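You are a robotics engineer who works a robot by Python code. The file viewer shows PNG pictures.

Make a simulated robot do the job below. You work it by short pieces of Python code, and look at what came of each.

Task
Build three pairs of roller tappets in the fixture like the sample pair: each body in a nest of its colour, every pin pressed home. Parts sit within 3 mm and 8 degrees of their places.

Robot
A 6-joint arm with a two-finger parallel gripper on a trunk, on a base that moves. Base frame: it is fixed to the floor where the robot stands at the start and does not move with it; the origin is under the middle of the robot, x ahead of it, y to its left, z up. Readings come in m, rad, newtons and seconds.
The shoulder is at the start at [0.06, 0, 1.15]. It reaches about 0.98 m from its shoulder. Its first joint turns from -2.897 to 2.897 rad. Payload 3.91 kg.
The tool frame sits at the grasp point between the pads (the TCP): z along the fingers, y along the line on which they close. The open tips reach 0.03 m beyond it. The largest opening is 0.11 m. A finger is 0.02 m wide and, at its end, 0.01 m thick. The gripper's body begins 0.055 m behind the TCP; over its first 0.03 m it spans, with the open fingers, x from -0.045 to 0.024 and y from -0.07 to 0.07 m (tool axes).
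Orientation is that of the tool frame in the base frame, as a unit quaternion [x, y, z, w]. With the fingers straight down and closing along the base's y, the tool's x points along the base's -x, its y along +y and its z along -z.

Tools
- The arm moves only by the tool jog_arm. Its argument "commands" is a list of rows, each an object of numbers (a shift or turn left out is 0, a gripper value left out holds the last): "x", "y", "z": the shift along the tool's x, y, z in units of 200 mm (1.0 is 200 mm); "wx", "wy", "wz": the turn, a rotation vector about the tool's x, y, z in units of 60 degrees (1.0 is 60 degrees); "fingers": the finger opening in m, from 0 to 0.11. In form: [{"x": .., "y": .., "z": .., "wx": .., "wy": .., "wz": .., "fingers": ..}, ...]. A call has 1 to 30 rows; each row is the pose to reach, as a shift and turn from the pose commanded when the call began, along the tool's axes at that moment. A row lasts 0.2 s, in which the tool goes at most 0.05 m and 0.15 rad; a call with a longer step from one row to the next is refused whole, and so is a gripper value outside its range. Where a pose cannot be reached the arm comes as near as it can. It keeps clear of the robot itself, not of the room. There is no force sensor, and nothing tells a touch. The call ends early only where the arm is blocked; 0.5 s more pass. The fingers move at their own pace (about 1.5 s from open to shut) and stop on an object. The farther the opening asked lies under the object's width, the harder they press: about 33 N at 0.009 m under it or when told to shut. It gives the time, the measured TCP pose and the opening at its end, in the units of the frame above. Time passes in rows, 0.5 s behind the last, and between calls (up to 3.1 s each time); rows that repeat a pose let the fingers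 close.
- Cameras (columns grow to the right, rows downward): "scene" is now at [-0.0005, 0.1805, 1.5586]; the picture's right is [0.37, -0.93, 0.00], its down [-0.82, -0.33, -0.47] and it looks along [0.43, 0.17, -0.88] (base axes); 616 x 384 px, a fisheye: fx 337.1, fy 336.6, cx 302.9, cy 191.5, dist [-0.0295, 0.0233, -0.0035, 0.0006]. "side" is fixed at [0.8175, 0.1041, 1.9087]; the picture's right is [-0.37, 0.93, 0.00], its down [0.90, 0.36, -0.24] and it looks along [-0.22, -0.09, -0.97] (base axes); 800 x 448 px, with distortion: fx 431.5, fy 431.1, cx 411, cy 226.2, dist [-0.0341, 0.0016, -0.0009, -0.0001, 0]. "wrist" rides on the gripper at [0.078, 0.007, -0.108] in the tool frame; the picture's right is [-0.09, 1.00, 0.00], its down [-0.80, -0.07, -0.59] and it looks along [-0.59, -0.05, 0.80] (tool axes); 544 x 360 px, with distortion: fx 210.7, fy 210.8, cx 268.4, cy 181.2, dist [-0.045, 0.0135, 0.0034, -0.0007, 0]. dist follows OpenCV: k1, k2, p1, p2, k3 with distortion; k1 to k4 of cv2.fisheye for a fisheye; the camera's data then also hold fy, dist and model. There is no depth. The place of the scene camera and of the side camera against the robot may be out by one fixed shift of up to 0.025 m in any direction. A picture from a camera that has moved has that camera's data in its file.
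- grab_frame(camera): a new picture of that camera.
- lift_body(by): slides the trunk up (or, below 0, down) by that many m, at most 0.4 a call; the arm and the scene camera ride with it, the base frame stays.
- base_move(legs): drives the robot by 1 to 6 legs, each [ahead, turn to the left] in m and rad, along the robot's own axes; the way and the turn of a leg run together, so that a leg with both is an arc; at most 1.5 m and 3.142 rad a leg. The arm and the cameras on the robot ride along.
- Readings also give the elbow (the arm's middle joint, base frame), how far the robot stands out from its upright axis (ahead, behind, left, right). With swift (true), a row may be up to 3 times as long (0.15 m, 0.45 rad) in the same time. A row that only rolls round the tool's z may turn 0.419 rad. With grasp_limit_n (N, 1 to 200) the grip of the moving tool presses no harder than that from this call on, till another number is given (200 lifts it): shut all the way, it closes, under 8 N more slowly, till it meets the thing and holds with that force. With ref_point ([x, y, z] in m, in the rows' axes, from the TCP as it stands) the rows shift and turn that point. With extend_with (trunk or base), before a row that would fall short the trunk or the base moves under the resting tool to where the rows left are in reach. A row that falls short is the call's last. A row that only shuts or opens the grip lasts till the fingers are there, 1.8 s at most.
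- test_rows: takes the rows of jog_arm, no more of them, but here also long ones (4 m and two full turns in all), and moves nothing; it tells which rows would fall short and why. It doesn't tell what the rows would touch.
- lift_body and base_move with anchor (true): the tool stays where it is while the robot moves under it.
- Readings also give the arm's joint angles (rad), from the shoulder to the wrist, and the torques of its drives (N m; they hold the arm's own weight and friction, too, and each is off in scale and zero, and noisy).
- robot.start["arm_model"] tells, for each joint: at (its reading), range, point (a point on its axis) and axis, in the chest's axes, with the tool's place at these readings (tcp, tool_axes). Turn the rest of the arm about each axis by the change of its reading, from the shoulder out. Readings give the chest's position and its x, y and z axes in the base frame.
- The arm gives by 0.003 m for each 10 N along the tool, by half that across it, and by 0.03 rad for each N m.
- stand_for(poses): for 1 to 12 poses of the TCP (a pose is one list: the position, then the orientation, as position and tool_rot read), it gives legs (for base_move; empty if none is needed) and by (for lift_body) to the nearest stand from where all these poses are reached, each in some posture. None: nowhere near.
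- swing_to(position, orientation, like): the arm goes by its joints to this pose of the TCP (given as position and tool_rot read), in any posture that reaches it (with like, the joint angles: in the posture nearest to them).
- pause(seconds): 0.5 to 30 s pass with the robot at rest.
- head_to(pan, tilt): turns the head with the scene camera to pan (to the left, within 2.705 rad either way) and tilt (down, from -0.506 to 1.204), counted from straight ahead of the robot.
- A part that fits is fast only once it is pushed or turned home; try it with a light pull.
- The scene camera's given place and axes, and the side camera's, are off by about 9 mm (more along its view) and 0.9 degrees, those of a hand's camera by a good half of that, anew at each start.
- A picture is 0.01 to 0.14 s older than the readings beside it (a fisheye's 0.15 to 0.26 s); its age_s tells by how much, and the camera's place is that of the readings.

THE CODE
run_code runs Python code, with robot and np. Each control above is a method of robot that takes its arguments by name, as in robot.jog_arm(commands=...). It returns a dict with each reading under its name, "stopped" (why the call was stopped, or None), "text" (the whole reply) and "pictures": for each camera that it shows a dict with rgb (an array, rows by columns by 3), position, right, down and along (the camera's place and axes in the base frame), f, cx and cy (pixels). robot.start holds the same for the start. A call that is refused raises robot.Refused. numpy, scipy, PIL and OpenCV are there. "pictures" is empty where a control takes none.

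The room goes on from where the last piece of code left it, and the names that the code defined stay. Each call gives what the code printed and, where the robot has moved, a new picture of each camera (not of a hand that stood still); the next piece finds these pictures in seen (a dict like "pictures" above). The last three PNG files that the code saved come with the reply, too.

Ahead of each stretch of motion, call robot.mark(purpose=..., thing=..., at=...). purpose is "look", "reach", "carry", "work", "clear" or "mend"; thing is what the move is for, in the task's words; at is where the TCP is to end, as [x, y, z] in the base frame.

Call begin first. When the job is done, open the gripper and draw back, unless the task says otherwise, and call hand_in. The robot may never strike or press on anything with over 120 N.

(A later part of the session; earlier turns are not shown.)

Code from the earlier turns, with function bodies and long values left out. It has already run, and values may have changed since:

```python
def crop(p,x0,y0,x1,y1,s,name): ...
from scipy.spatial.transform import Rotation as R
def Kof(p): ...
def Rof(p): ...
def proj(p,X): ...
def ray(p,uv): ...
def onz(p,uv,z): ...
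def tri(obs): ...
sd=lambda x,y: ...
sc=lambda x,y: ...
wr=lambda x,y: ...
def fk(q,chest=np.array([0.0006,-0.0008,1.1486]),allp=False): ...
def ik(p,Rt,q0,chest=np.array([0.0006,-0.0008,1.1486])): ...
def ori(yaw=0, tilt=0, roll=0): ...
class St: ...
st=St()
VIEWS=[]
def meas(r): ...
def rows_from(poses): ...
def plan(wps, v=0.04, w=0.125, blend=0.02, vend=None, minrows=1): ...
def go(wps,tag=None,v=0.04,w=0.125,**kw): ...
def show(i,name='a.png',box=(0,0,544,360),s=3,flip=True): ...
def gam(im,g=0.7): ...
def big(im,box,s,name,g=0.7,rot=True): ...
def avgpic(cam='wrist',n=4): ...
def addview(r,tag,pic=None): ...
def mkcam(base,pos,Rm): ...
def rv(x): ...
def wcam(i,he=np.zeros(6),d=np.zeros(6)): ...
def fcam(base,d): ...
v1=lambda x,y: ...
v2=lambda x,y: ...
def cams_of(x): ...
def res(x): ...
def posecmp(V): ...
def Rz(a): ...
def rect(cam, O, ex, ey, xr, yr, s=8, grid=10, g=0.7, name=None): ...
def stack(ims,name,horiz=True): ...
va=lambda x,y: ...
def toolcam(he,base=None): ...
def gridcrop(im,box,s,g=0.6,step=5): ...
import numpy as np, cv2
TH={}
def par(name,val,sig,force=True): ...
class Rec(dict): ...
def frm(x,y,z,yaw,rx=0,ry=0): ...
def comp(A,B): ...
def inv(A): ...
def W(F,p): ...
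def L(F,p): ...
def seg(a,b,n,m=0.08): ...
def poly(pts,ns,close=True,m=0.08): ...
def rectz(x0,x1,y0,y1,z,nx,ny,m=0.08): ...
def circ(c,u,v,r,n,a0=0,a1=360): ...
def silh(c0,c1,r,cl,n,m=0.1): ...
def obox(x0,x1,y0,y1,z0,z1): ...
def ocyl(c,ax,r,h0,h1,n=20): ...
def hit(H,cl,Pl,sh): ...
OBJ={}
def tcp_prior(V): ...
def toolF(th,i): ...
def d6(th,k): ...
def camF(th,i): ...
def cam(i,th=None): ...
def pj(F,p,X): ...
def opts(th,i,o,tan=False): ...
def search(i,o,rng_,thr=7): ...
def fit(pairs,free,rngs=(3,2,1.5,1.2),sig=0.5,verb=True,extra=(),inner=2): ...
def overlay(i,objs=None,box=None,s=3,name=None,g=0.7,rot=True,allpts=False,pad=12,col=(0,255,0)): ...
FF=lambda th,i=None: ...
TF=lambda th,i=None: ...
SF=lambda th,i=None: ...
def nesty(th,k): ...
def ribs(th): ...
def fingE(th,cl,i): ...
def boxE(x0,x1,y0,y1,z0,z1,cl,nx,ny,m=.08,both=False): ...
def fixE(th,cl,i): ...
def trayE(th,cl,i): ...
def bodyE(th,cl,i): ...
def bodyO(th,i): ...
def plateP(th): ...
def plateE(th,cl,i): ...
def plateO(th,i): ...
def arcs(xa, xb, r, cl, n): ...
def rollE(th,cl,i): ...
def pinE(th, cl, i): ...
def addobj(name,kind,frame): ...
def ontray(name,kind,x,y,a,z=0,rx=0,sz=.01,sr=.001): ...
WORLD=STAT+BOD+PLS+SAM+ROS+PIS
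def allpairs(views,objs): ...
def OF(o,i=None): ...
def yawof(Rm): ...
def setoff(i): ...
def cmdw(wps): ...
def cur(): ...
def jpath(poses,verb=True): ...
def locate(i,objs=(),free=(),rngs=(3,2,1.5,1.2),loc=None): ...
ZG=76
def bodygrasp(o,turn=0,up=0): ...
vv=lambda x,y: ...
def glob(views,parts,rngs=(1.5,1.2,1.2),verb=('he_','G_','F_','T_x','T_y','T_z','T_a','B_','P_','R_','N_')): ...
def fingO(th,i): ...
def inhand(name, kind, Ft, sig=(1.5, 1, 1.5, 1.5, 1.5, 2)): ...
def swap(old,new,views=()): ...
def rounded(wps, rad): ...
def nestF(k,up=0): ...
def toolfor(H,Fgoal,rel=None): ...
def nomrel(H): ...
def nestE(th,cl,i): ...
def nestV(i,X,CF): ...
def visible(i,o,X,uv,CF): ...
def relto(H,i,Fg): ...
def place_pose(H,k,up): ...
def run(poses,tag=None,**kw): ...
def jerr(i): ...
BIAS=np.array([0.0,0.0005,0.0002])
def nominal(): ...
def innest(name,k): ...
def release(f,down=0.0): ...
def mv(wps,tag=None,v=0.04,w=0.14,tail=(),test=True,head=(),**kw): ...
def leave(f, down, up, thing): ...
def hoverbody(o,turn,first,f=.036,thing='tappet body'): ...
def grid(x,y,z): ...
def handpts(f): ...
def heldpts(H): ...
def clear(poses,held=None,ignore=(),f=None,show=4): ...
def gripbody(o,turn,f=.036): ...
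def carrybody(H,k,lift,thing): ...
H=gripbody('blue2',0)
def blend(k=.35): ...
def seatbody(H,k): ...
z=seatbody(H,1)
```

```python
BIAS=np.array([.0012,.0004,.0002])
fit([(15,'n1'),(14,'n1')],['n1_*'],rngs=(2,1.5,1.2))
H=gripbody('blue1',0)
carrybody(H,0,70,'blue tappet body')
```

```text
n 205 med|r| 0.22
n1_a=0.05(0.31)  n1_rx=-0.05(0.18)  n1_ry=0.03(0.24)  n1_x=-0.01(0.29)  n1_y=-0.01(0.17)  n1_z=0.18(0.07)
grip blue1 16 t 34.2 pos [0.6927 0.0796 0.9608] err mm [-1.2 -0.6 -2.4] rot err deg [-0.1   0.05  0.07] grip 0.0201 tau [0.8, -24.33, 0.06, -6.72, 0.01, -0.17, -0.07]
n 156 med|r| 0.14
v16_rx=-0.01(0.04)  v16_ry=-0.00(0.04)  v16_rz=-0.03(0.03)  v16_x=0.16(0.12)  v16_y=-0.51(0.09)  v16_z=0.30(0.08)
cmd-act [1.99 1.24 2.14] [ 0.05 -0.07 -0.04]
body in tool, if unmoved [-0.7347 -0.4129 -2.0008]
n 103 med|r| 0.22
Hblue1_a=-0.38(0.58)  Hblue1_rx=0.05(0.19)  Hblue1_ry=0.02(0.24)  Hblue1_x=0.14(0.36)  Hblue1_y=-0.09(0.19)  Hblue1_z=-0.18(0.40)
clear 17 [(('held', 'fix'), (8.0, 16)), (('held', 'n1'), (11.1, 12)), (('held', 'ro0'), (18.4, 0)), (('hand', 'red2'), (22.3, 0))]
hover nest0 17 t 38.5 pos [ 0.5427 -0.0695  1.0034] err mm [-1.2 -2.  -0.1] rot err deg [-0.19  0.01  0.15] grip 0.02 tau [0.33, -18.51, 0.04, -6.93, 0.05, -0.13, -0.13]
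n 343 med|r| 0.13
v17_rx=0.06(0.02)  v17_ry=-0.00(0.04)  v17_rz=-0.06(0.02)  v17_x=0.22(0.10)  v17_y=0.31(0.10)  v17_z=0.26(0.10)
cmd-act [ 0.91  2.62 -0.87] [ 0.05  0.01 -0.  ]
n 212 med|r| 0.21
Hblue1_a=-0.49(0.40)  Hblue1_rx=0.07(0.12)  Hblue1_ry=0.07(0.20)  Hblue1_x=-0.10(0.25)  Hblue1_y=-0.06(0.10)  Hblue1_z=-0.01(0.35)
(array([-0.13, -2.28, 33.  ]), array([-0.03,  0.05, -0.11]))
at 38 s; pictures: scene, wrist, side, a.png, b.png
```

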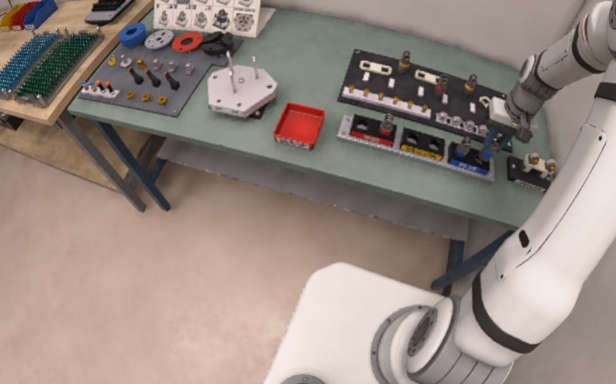

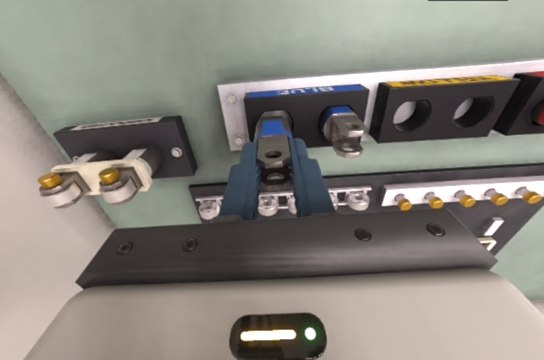

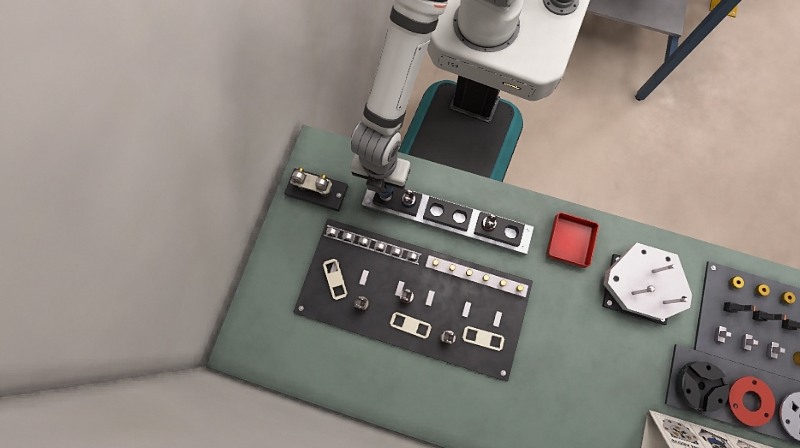

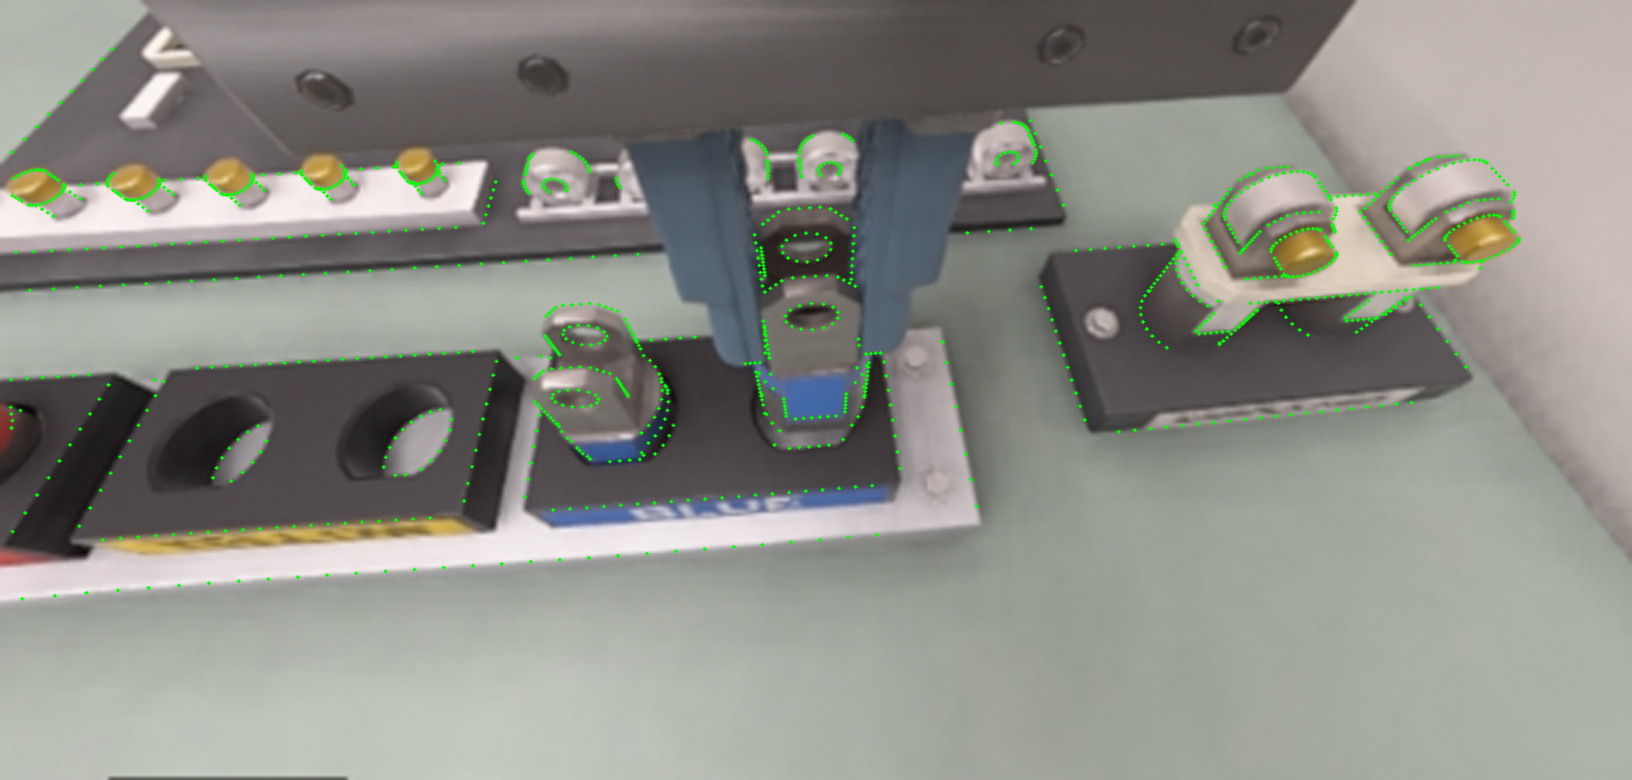

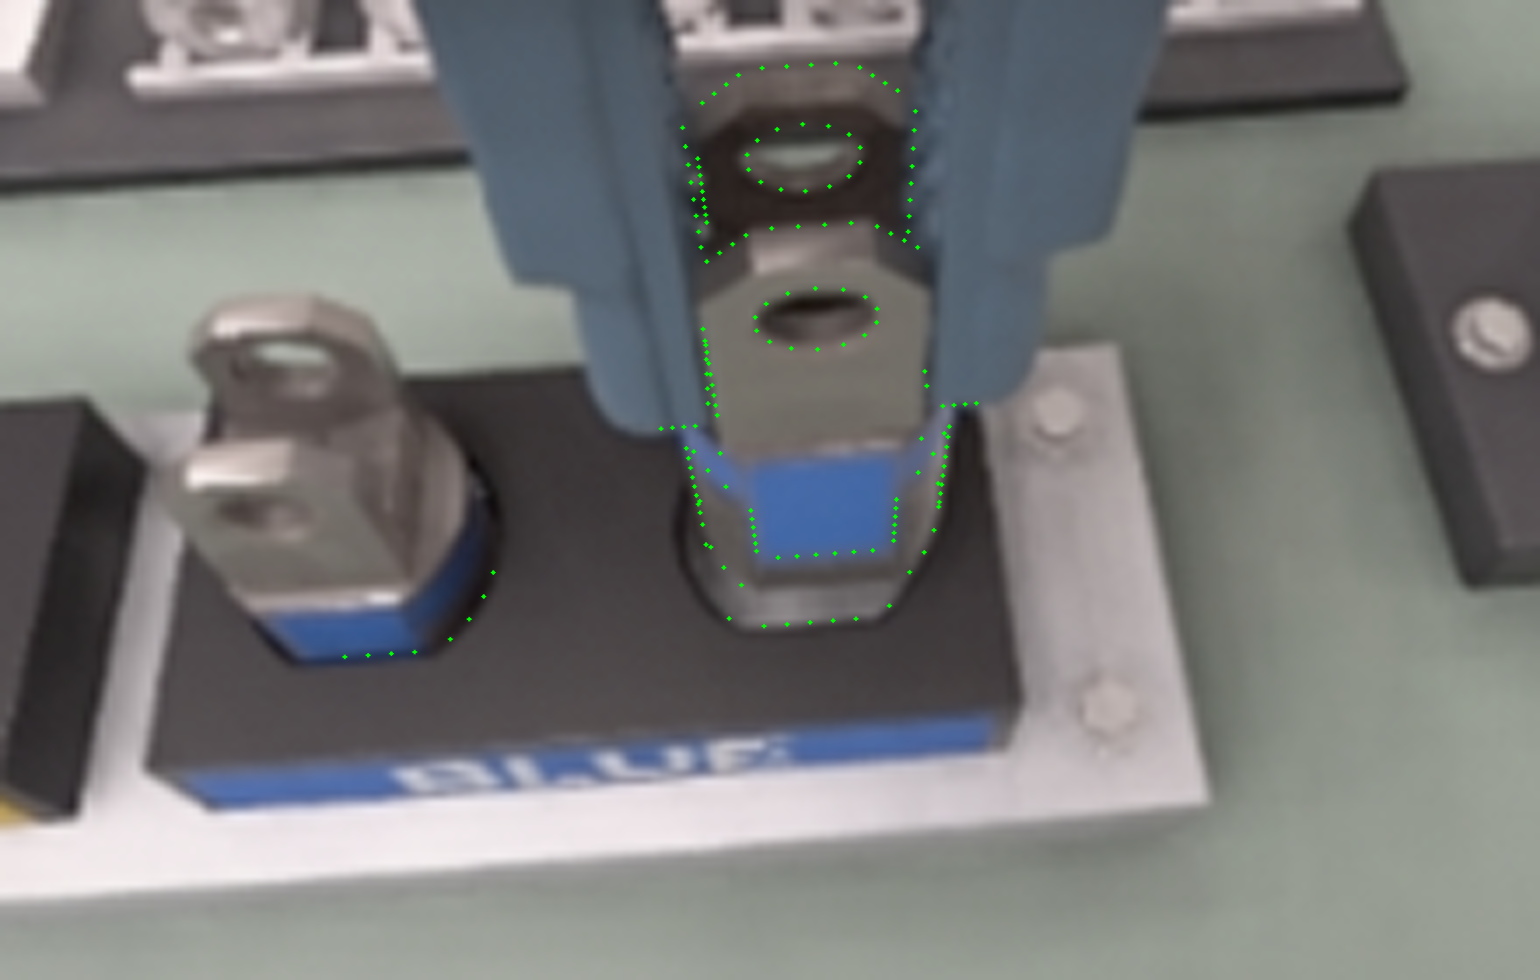

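```python
BIAS=np.array([.0012,.0008,.0002])
z=seatbody(H,0)
if z<1.5:
    first=leave(.034,0,.058,'blue tappet body')
    hoverbody('yel1',90,first,thing='yellow tappet body')
```

```text
seat nest0 18 t 40.3 pos [ 0.5442 -0.0672  0.9721] err mm [ 0.2 -0.7  1.2] rot err deg [-0.19  0.07  0.04] grip 0.02 tau [-0.09, -19.36, 0.08, -6.27, 0.16, -0.22, -0.08]
n 274 med|r| 0.14
v18_rx=0.03(0.02)  v18_ry=0.04(0.04)  v18_rz=-0.04(0.02)  v18_x=-0.50(0.08)  v18_y=-0.24(0.09)  v18_z=-0.96(0.09)
cmd-act [0.45 0.73 0.18] [ 0.14 -0.08  0.08]
by grip (array([ 0.59,  0.5 , -0.66]), array([-0.11,  0.1 , -0.08]))
n 79 med|r| 0.24
n0_a=0.18(0.55)  n0_rx=-0.30(0.30)  n0_ry=0.21(0.32)  n0_x=0.18(0.42)  n0_y=0.38(0.31)  n0_z=-0.30(0.54)
None None t 41.1 pos [ 0.5447 -0.0669  0.9713] err mm [ 0.7 -0.4  0.4] rot err deg [-0.19  0.07  0.04] grip 0.0339 tau [0.69, -17.72, 0.16, -5.62, 0.12, -0.18, -0.14]
hover yel1 19 t 44.5 pos [ 0.801  -0.0168  1.0021] err mm [ 0.6  0.9 -1.1] rot err deg [-0.08 -0.09  0.02] grip 0.0357 tau [0.36, -27.64, 0.05, -8.07, 0.08, -0.2, -0.13]
n 147 med|r| 0.12
v19_rx=-0.01(0.05)  v19_ry=0.03(0.05)  v19_rz=0.01(0.04)  v19_x=0.13(0.18)  v19_y=0.12(0.14)  v19_z=0.34(0.19)
cmd-act [-0.52 -0.19  0.47] [ 0.11 -0.   -0.13]
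n 139 med|r| 0.24
yel1_a=180.03(0.51)  yel1_x=128.01(0.06)  yel1_y=-105.74(0.12)
moved by [-0.1  0.5 -1.2]
at 45 s; pictures: scene, wrist, side, c.png, a.png, b.png
```

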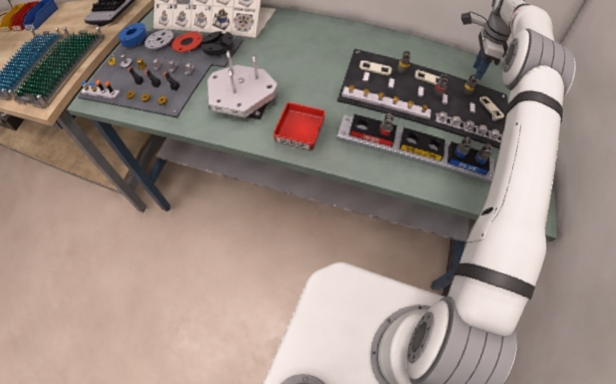

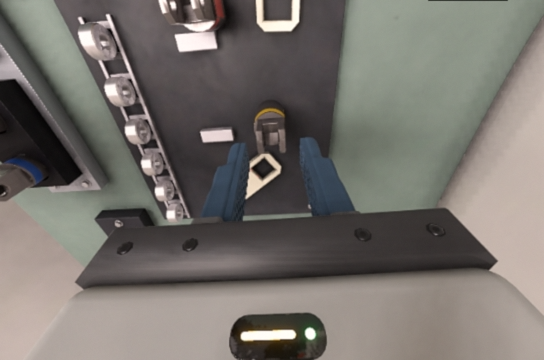

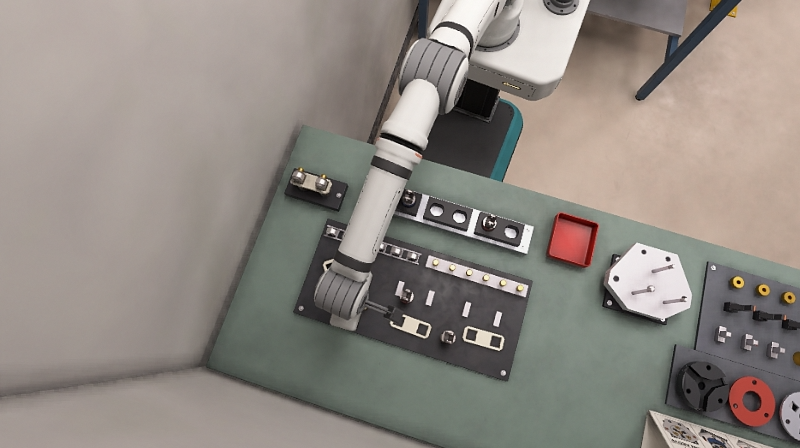

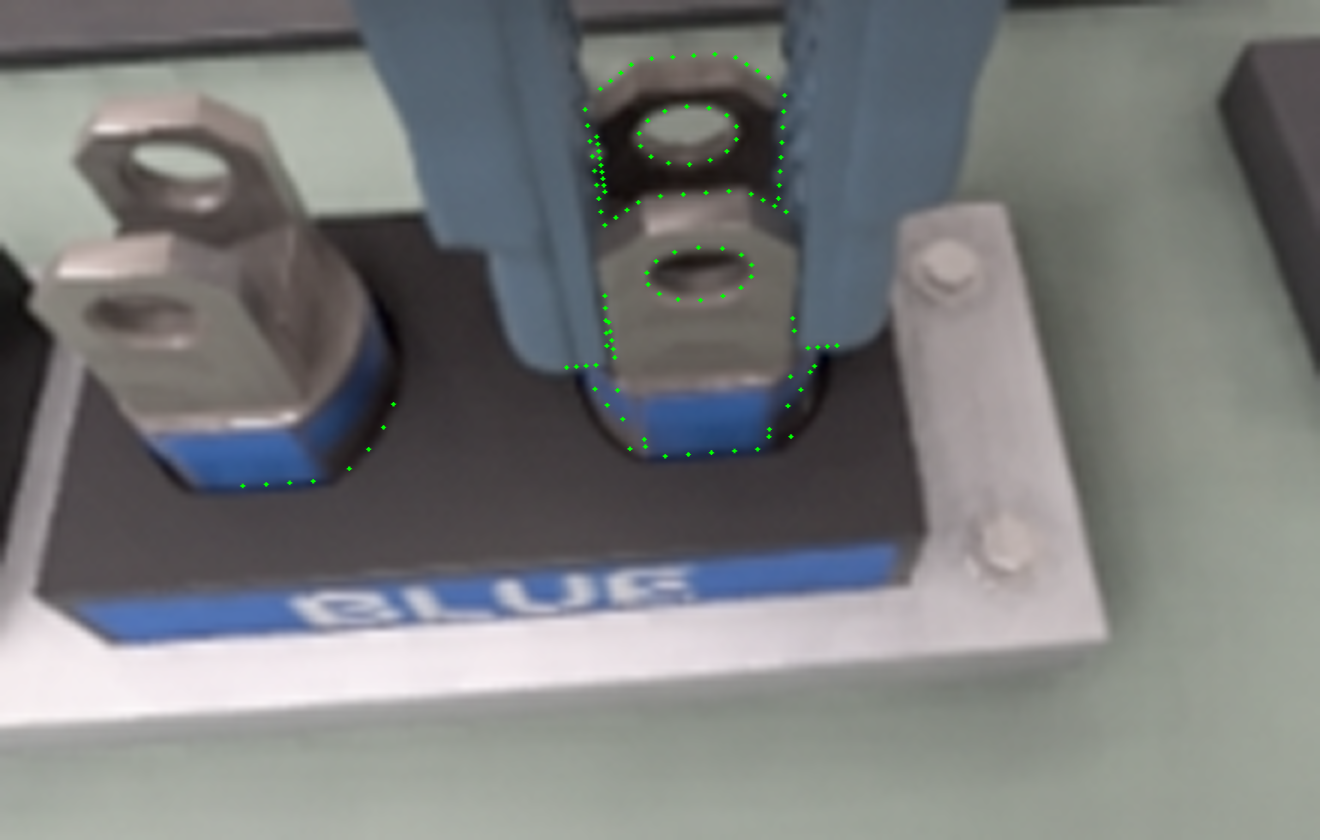

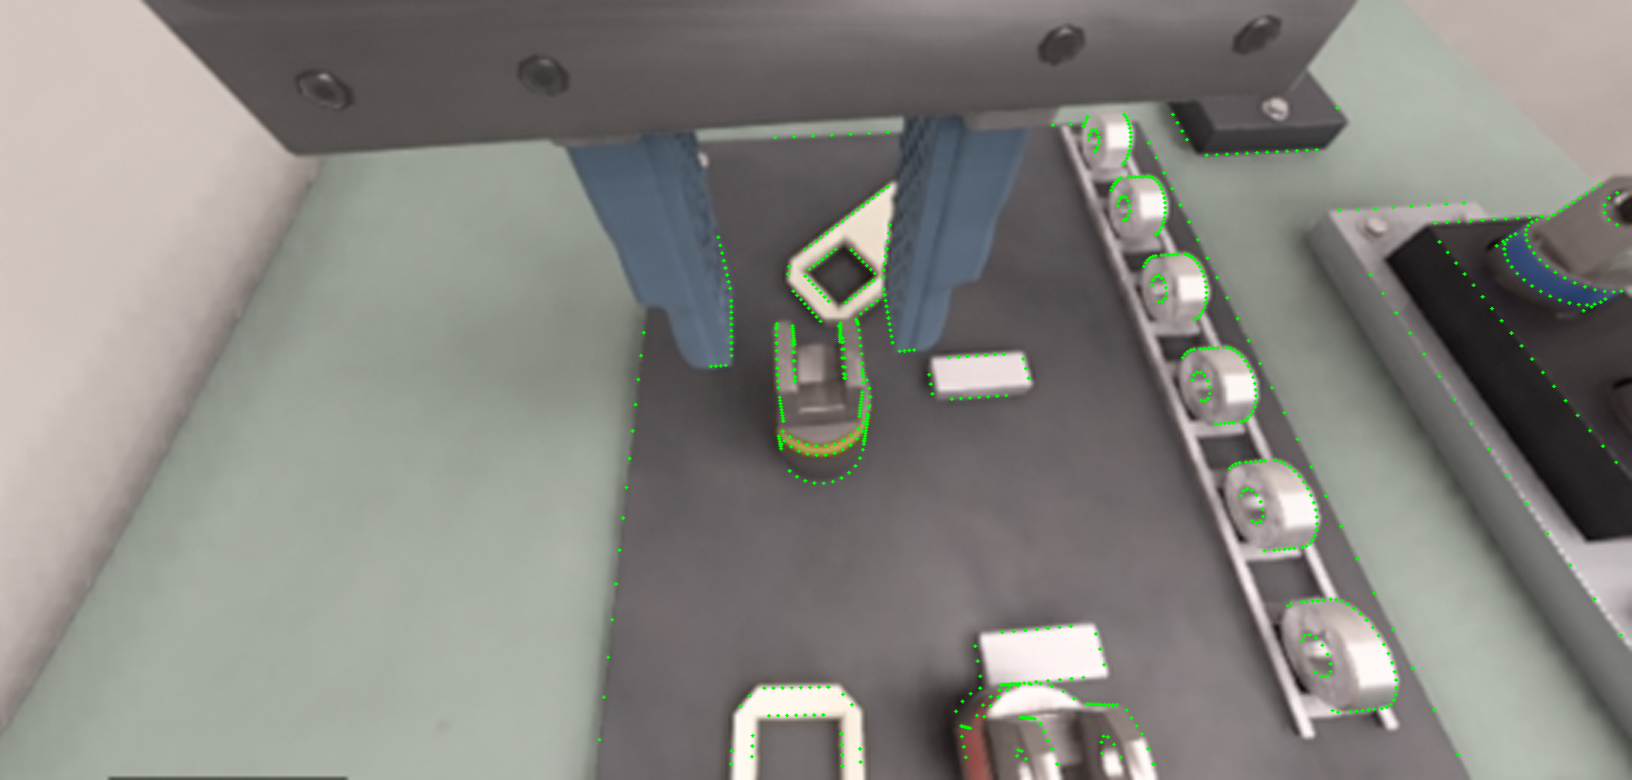

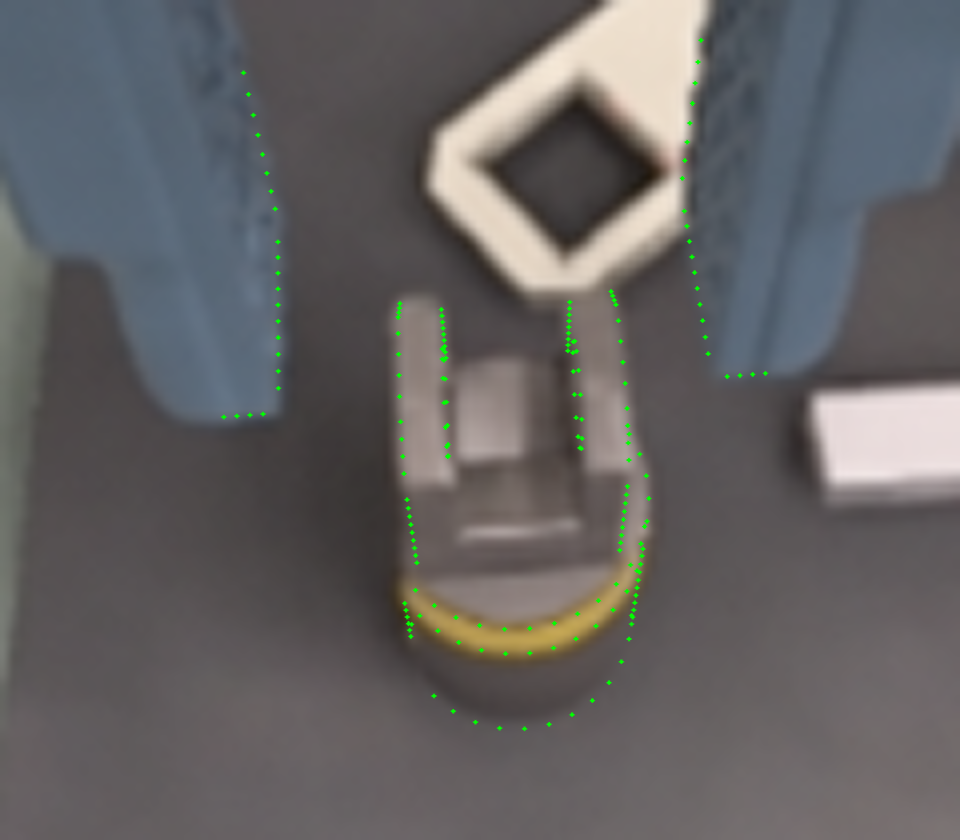

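```python
BIAS=np.array([.0006,.0006,.0003])
def toolyaw(Rm): return np.degrees(np.arctan2(-Rm[1,0],-Rm[0,0]))
def carrybody(H,k,lift,thing):
    Rc,pc=cur(); nominal(); ph,Rh=toolfor(H,nestF(k,TH['F_h']+8)); zc=(TH['T_z']+ZG+lift)/1e3
    y0,y1=toolyaw(Rc),toolyaw(Rh); A=np.r_[pc[:2],zc]; B=np.r_[ph[:2],max(zc-.008,ph[2]+.018)]
    if abs(y1-y0)>150:
        sg=np.sign(y1-y0); wp=rounded([(A,ori(y0+sg*4),0),((A+B)/2,ori((y0+y1)/2),0),(B,ori(y1-sg*6),0),(ph,Rh,0,.02)],[.02,0,.02])
    else: wp=rounded([(A,Rc,0),(B,Rh,0),(ph,Rh,0,.02)],[.02,.02])
    c=clear(plan(cmdw(wp),.04,.145)[2:],H,f=.02)
    if min(v[0] for v in c.values())<5: raise RuntimeError('too near')
    robot.mark(purpose='carry',thing=thing,at=toolfor(H,nestF(k))[0].tolist())
    mv(wp,'hover nest%d'%k,w=.145); i=len(VIEWS)-1; locate(i); fit([(i-1,H),(i,H)],[H+'_*'],rngs=(2,1.5,1.2)); print(relto(H,i,nestF(k)))
    overlay(i,name='a.png'); overlay(i,[H,'fing','nest'],box=(170,60,390,200),s=7,name='b.png')
H=gripbody('yel1',90)
carrybody(H,2,70,'yellow tappet body')
```

```text
grip yel1 20 t 46.2 pos [ 0.7995 -0.0187  0.9625] err mm [ 0.4 -0.9 -0.9] rot err deg [-0.08  0.08 -0.13] grip 0.0217 tau [0.47, -27.99, 0.06, -7.62, 0.04, -0.34, -0.11]
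n 102 med|r| 0.16
v20_rx=-0.00(0.05)  v20_ry=0.04(0.05)  v20_rz=-0.00(0.04)  v20_x=0.22(0.14)  v20_y=0.32(0.11)  v20_z=0.35(0.16)
cmd-act [-0.61  1.03  0.61] [ 0.08 -0.14  0.14]
body in tool, if unmoved [ 0.8823 -0.5791 -0.2201]
n 116 med|r| 0.25
Hyel1_a=0.21(0.48)  Hyel1_rx=0.00(0.27)  Hyel1_ry=0.05(0.18)  Hyel1_x=0.02(0.18)  Hyel1_y=-0.07(0.25)  Hyel1_z=-0.11(0.44)
clear 23 [(('held', 'fix'), (8.0, 22)), (('held', 'tray'), (25.6, 0)), (('held', 'n1'), (28.2, 17)), (('held', 'pl1'), (29.0, 0))]
hover nest2 21 t 51.6 pos [0.5303 0.0581 1.0056] err mm [-2.6 -0.1  0.3] rot err deg [-0.17  0.2  -0.26] grip 0.0217 tau [0.55, -18.03, 0.2, -6.18, 0.0, -0.21, -0.07]
n 237 med|r| 0.14
v21_rx=-0.04(0.05)  v21_ry=0.03(0.04)  v21_rz=0.03(0.03)  v21_x=-0.02(0.09)  v21_y=-0.53(0.12)  v21_z=-0.12(0.17)
cmd-act [ 2.76  0.68 -0.33] [ 0.18 -0.11  0.13]
n 256 med|r| 0.26
Hyel1_a=0.36(0.35)  Hyel1_rx=0.11(0.25)  Hyel1_ry=-0.04(0.13)  Hyel1_x=0.05(0.13)  Hyel1_y=0.03(0.20)  Hyel1_z=-0.04(0.35)
(array([-2.29, -0.  , 32.47]), array([-0.06,  0.04,  0.02]))
at 52 s; pictures: scene, wrist, side, a.png, b.png
```

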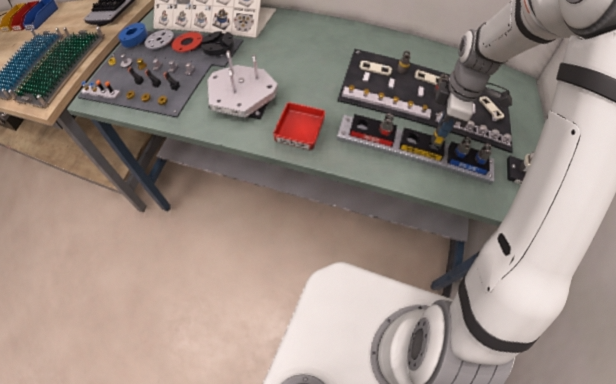

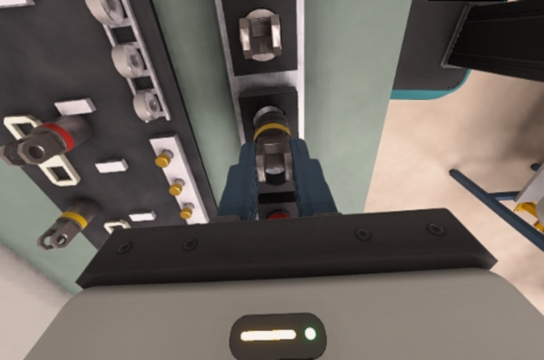

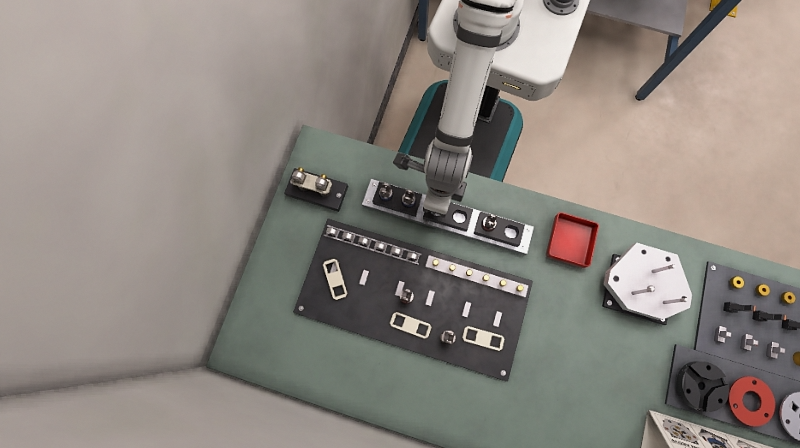

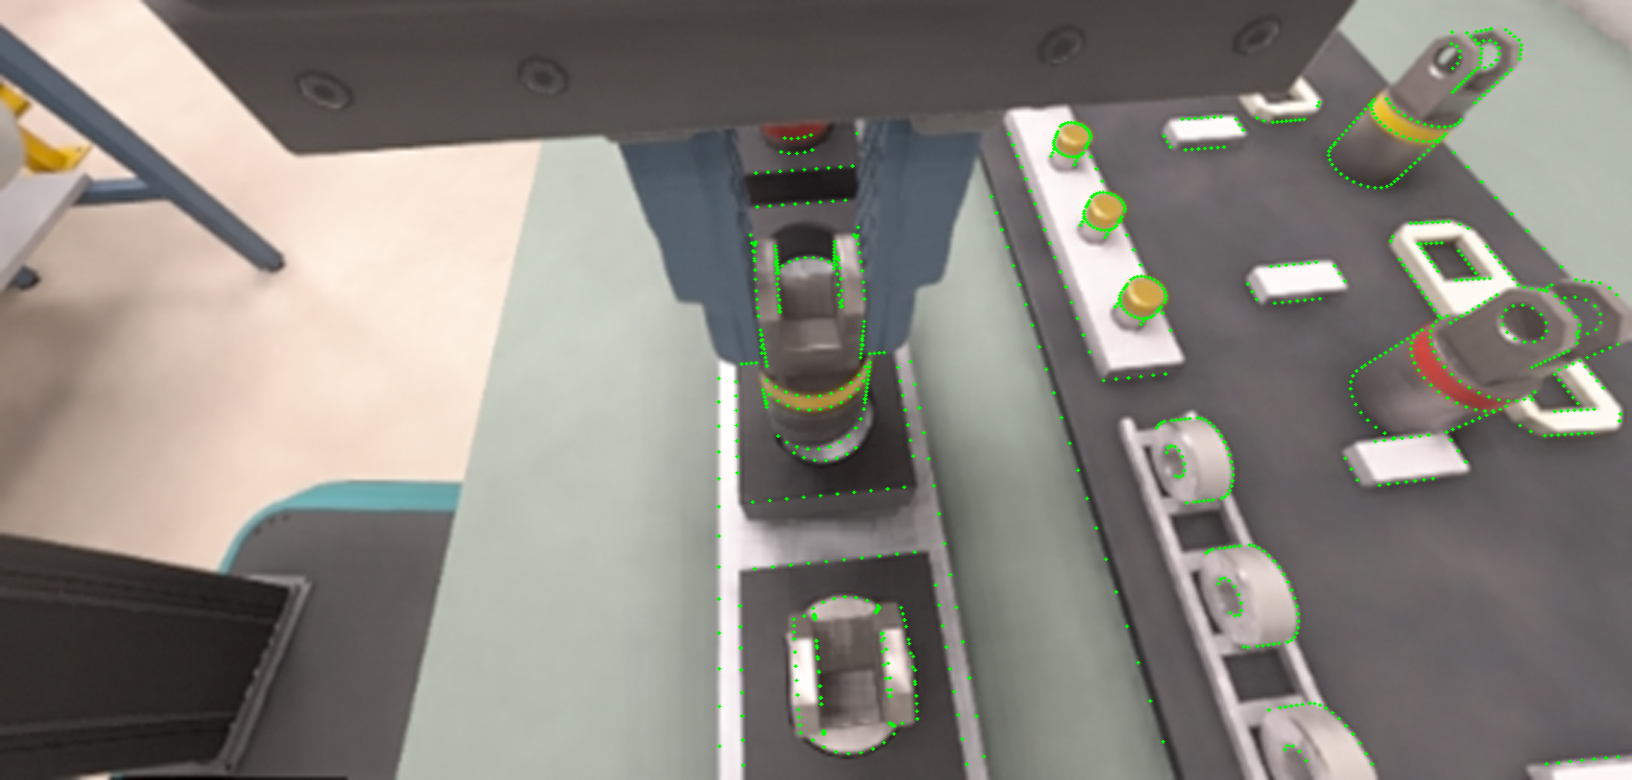

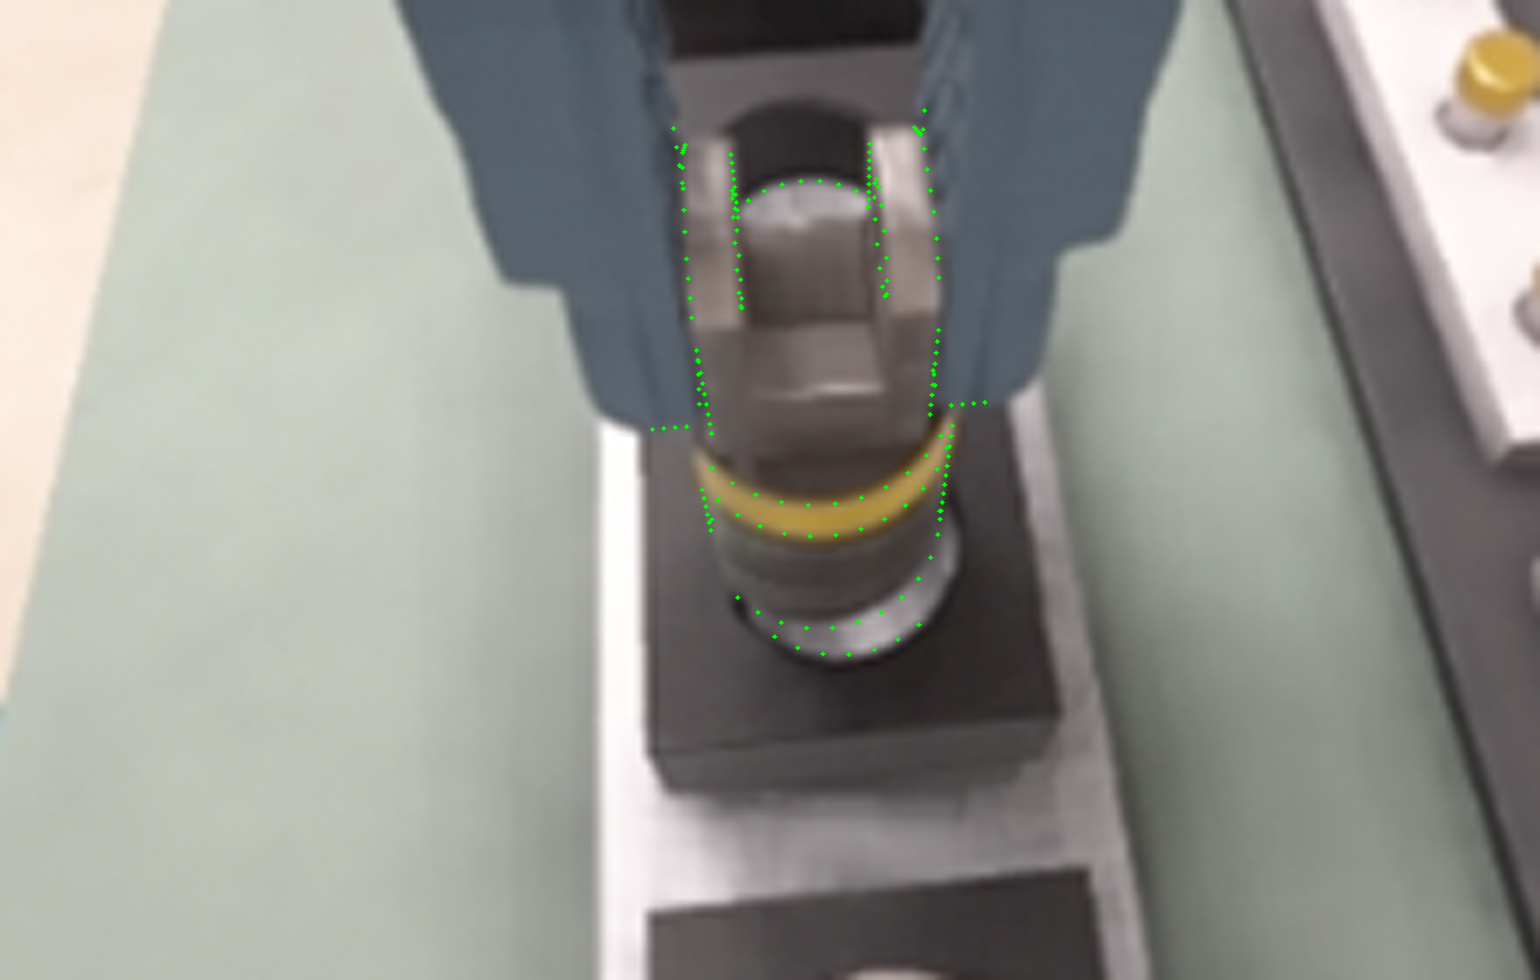

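```python
BIAS=np.array([.0010,.0006,.0002])
def blend(k=.45): st.dp=BIAS+(st.dp-BIAS)*k; st.dR=R.from_rotvec(R.from_matrix(st.dR).as_rotvec()*k).as_matrix()
z=seatbody(H,2)
if z<1.8:
    first=leave(.036,0,.058,'yellow tappet body')
    hoverbody('red2',-90,first,thing='red tappet body')
```

```text
seat nest2 22 t 53.2 pos [0.5327 0.0587 0.9743] err mm [-1.5  0.4  1.4] rot err deg [-0.14  0.17 -0.17] grip 0.0217 tau [0.39, -19.13, 0.08, -6.73, 0.15, -0.24, -0.09]
n 183 med|r| 0.14
v22_rx=-0.03(0.05)  v22_ry=-0.01(0.04)  v22_rz=-0.00(0.03)  v22_x=0.26(0.07)  v22_y=-0.54(0.11)  v22_z=-0.36(0.15)
cmd-act [ 1.58  0.06 -0.44] [ 0.19 -0.12  0.07]
by grip (array([0.15, 0.42, 0.1 ]), array([-0.1 ,  0.08, -0.01]))
n 92 med|r| 0.23
n2_a=1.39(0.53)  n2_rx=-0.10(0.41)  n2_ry=-0.20(0.22)  n2_x=0.28(0.25)  n2_y=0.26(0.32)  n2_z=0.26(0.55)
None None t 54.0 pos [0.5334 0.0595 0.9741] err mm [-0.8  1.2  1.2] rot err deg [-0.14  0.17 -0.17] grip 0.0355 tau [0.76, -17.4, 0.33, -5.02, 0.08, -0.23, -0.07]
hover red2 23 t 56.3 pos [0.7465 0.0691 1.0007] err mm [-0.8  0.2 -2.5] rot err deg [-0.01  0.16 -0.33] grip 0.0355 tau [0.55, -26.15, -0.17, -7.78, 0.0, -0.24, -0.06]
n 187 med|r| 0.10
v23_rx=0.00(0.05)  v23_ry=-0.02(0.04)  v23_rz=0.03(0.03)  v23_x=0.53(0.14)  v23_y=-0.10(0.15)  v23_z=0.26(0.12)
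cmd-act [-0.36  0.69  2.02] [ 0.06 -0.07  0.28]
n 124 med|r| 0.29
red2_a=183.31(0.51)  red2_x=83.11(0.07)  red2_y=-14.71(0.24)
moved by [0.  0.4 0.5]
at 56 s; pictures: scene, wrist, side, c.png, a.png, b.png
```

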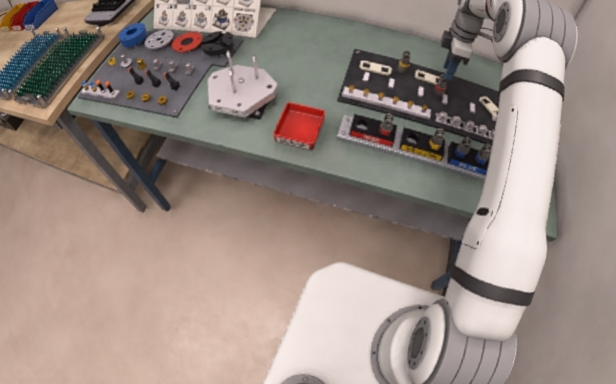

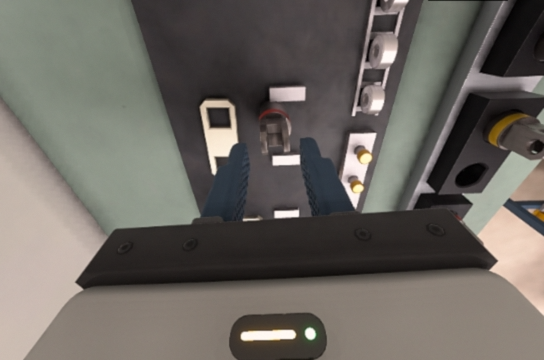

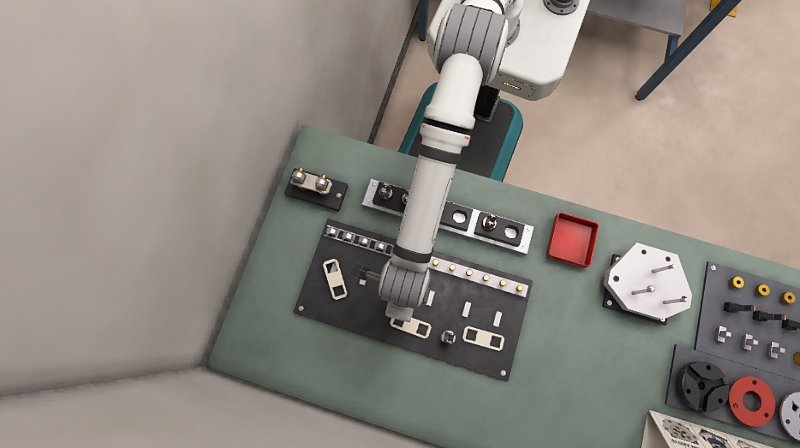

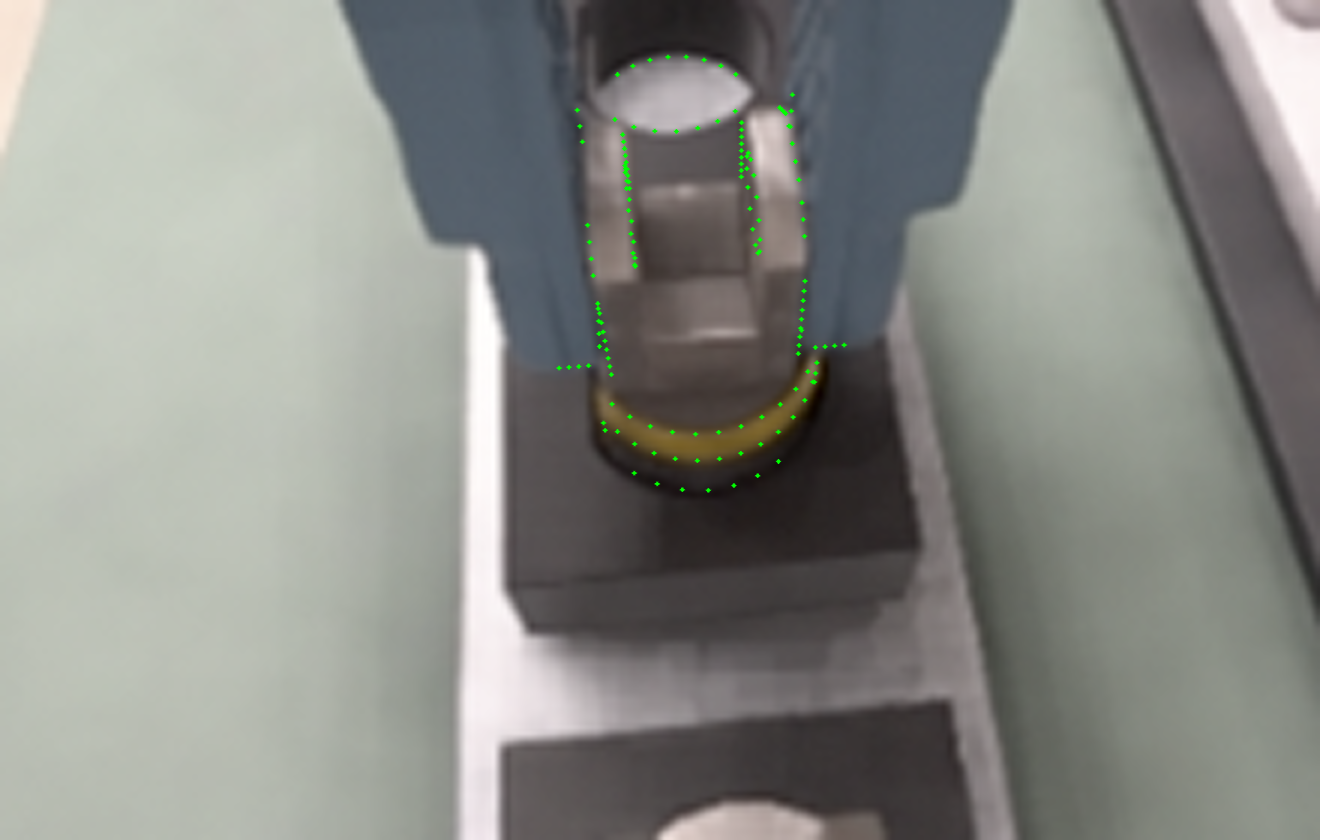

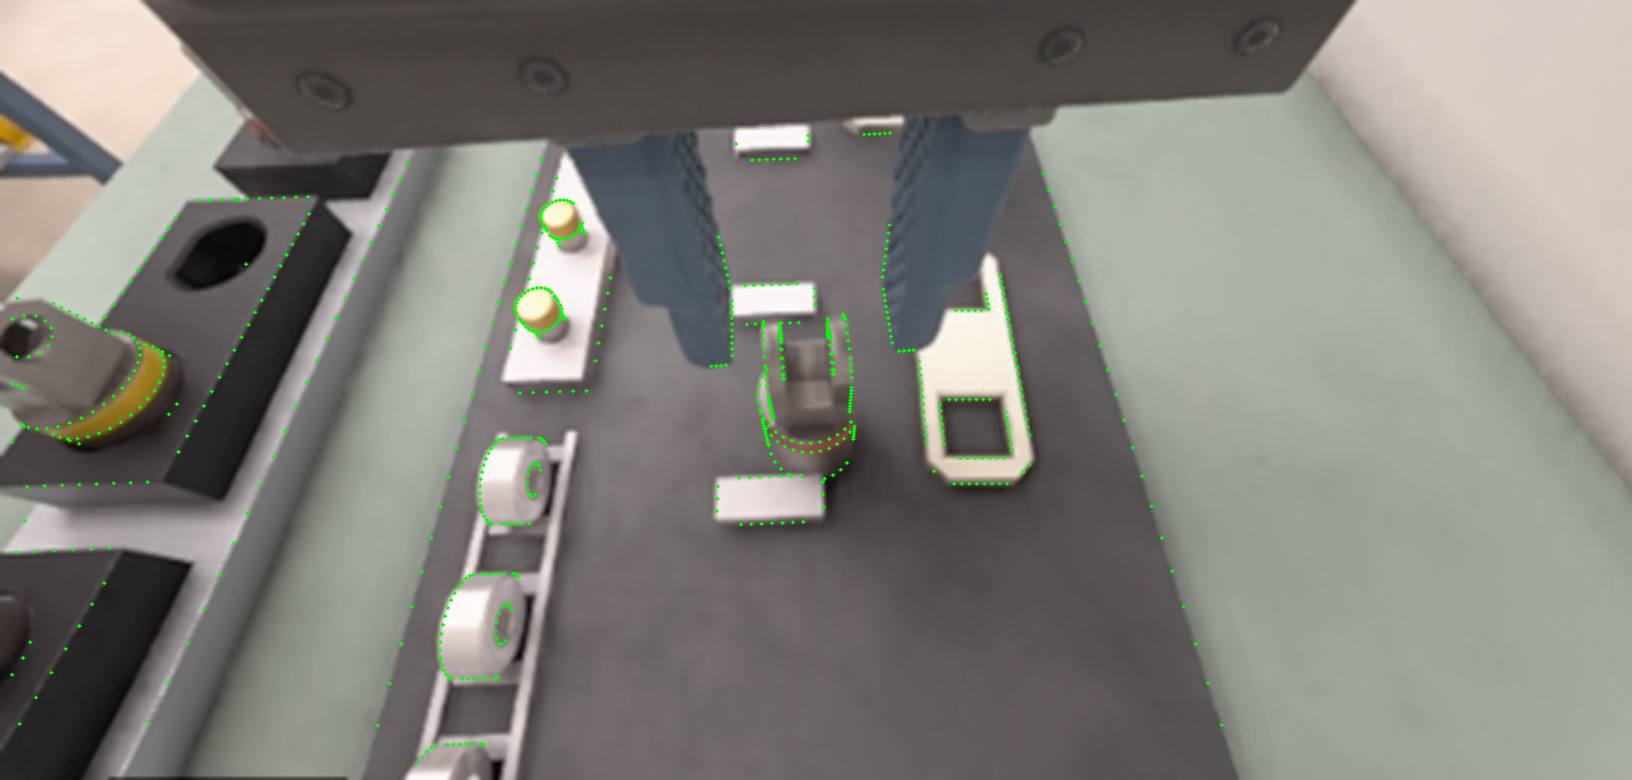

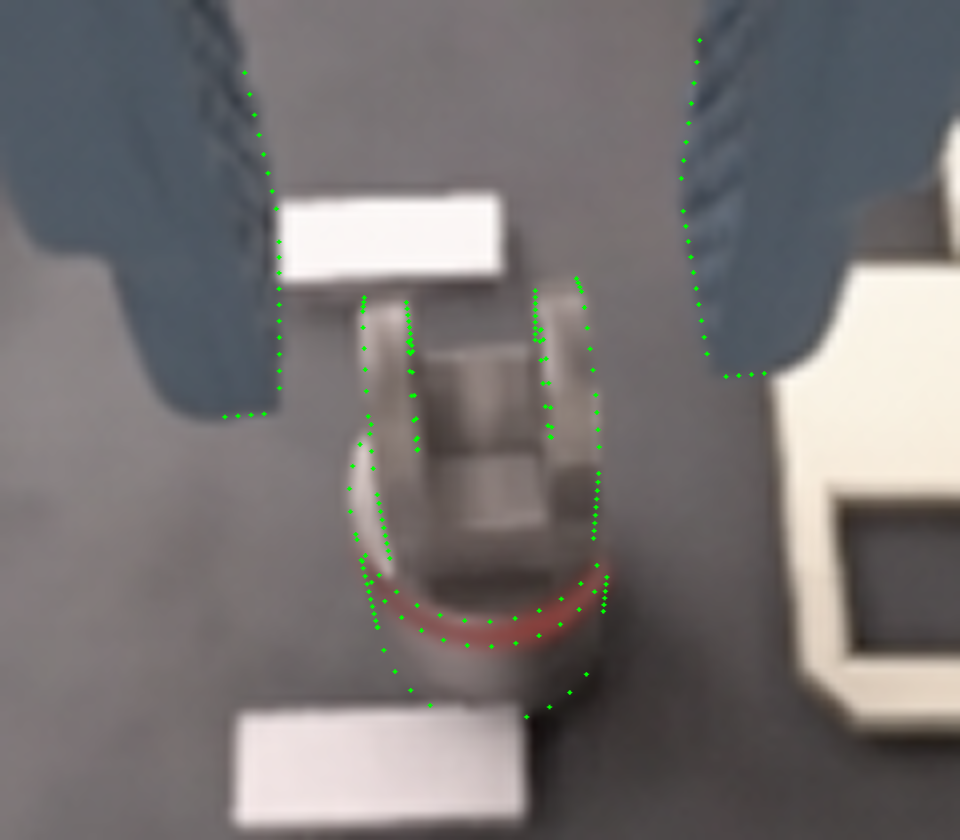

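```python
H=gripbody('red2',-90)
carrybody(H,5,70,'red tappet body')
```

```text
grip red2 24 t 57.9 pos [0.7464 0.0679 0.9623] err mm [-0.2 -1.5 -1.8] rot err deg [-0.01  0.16 -0.  ] grip 0.0215 tau [0.28, -26.49, 0.19, -7.51, 0.12, -0.19, -0.1]
n 130 med|r| 0.13
v24_rx=-0.02(0.05)  v24_ry=-0.03(0.04)  v24_rz=0.00(0.05)  v24_x=-0.13(0.12)  v24_y=0.07(0.14)  v24_z=0.12(0.10)
cmd-act [0.26 1.26 1.83] [ 0.03 -0.09 -0.03]
body in tool, if unmoved [-0.6198 -0.0292 -0.7172]
n 82 med|r| 0.32
Hred2_a=-0.14(0.62)  Hred2_rx=-0.05(0.28)  Hred2_ry=0.01(0.24)  Hred2_x=-0.19(0.26)  Hred2_y=0.06(0.29)  Hred2_z=-0.21(0.43)
clear 23 [(('held', 'fix'), (8.0, 22)), (('held', 'n4'), (9.8, 18)), (('hand', 'n4'), (25.8, 18)), (('held', 'tray'), (26.5, 0))]
would fall short: row 24, 25 (row 24: joint 6 at its end (1 is at the shoulder); short by 0.002 m and 1.326 rad; another posture of the arm reaches the last pose; with extend_with the robot looks for a place from which the rows are in reach)
Traceback (most recent call last):
  File "code31", line 3, in <module>
    carrybody(H,5,70,'red tappet body')
    ~~~~~~~~~^^^^^^^^^^^^^^^^^^^^^^^^^^
  File "code29", line 13, in carrybody
    mv(wp,'hover nest%d'%k,w=.145); i=len(VIEWS)-1; locate(i); fit([(i-1,H),(i,H)],[H+'_*'],rngs=(2,1.5,1.2)); print(relto(H,i,nestF(k)))
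    ~~^^^^^^^^^^^^^^^^^^^^^^^^^^^^
  File "code23", line 19, in mv
    if 'every row is in reach' not in t: print(t); raise RuntimeError('not in reach')
                                                   ^^^^^^^^^^^^^^^^^^^^^^^^^^^^^^^^^^
RuntimeError: not in reach
at 58 s; pictures: scene, wrist, side
```

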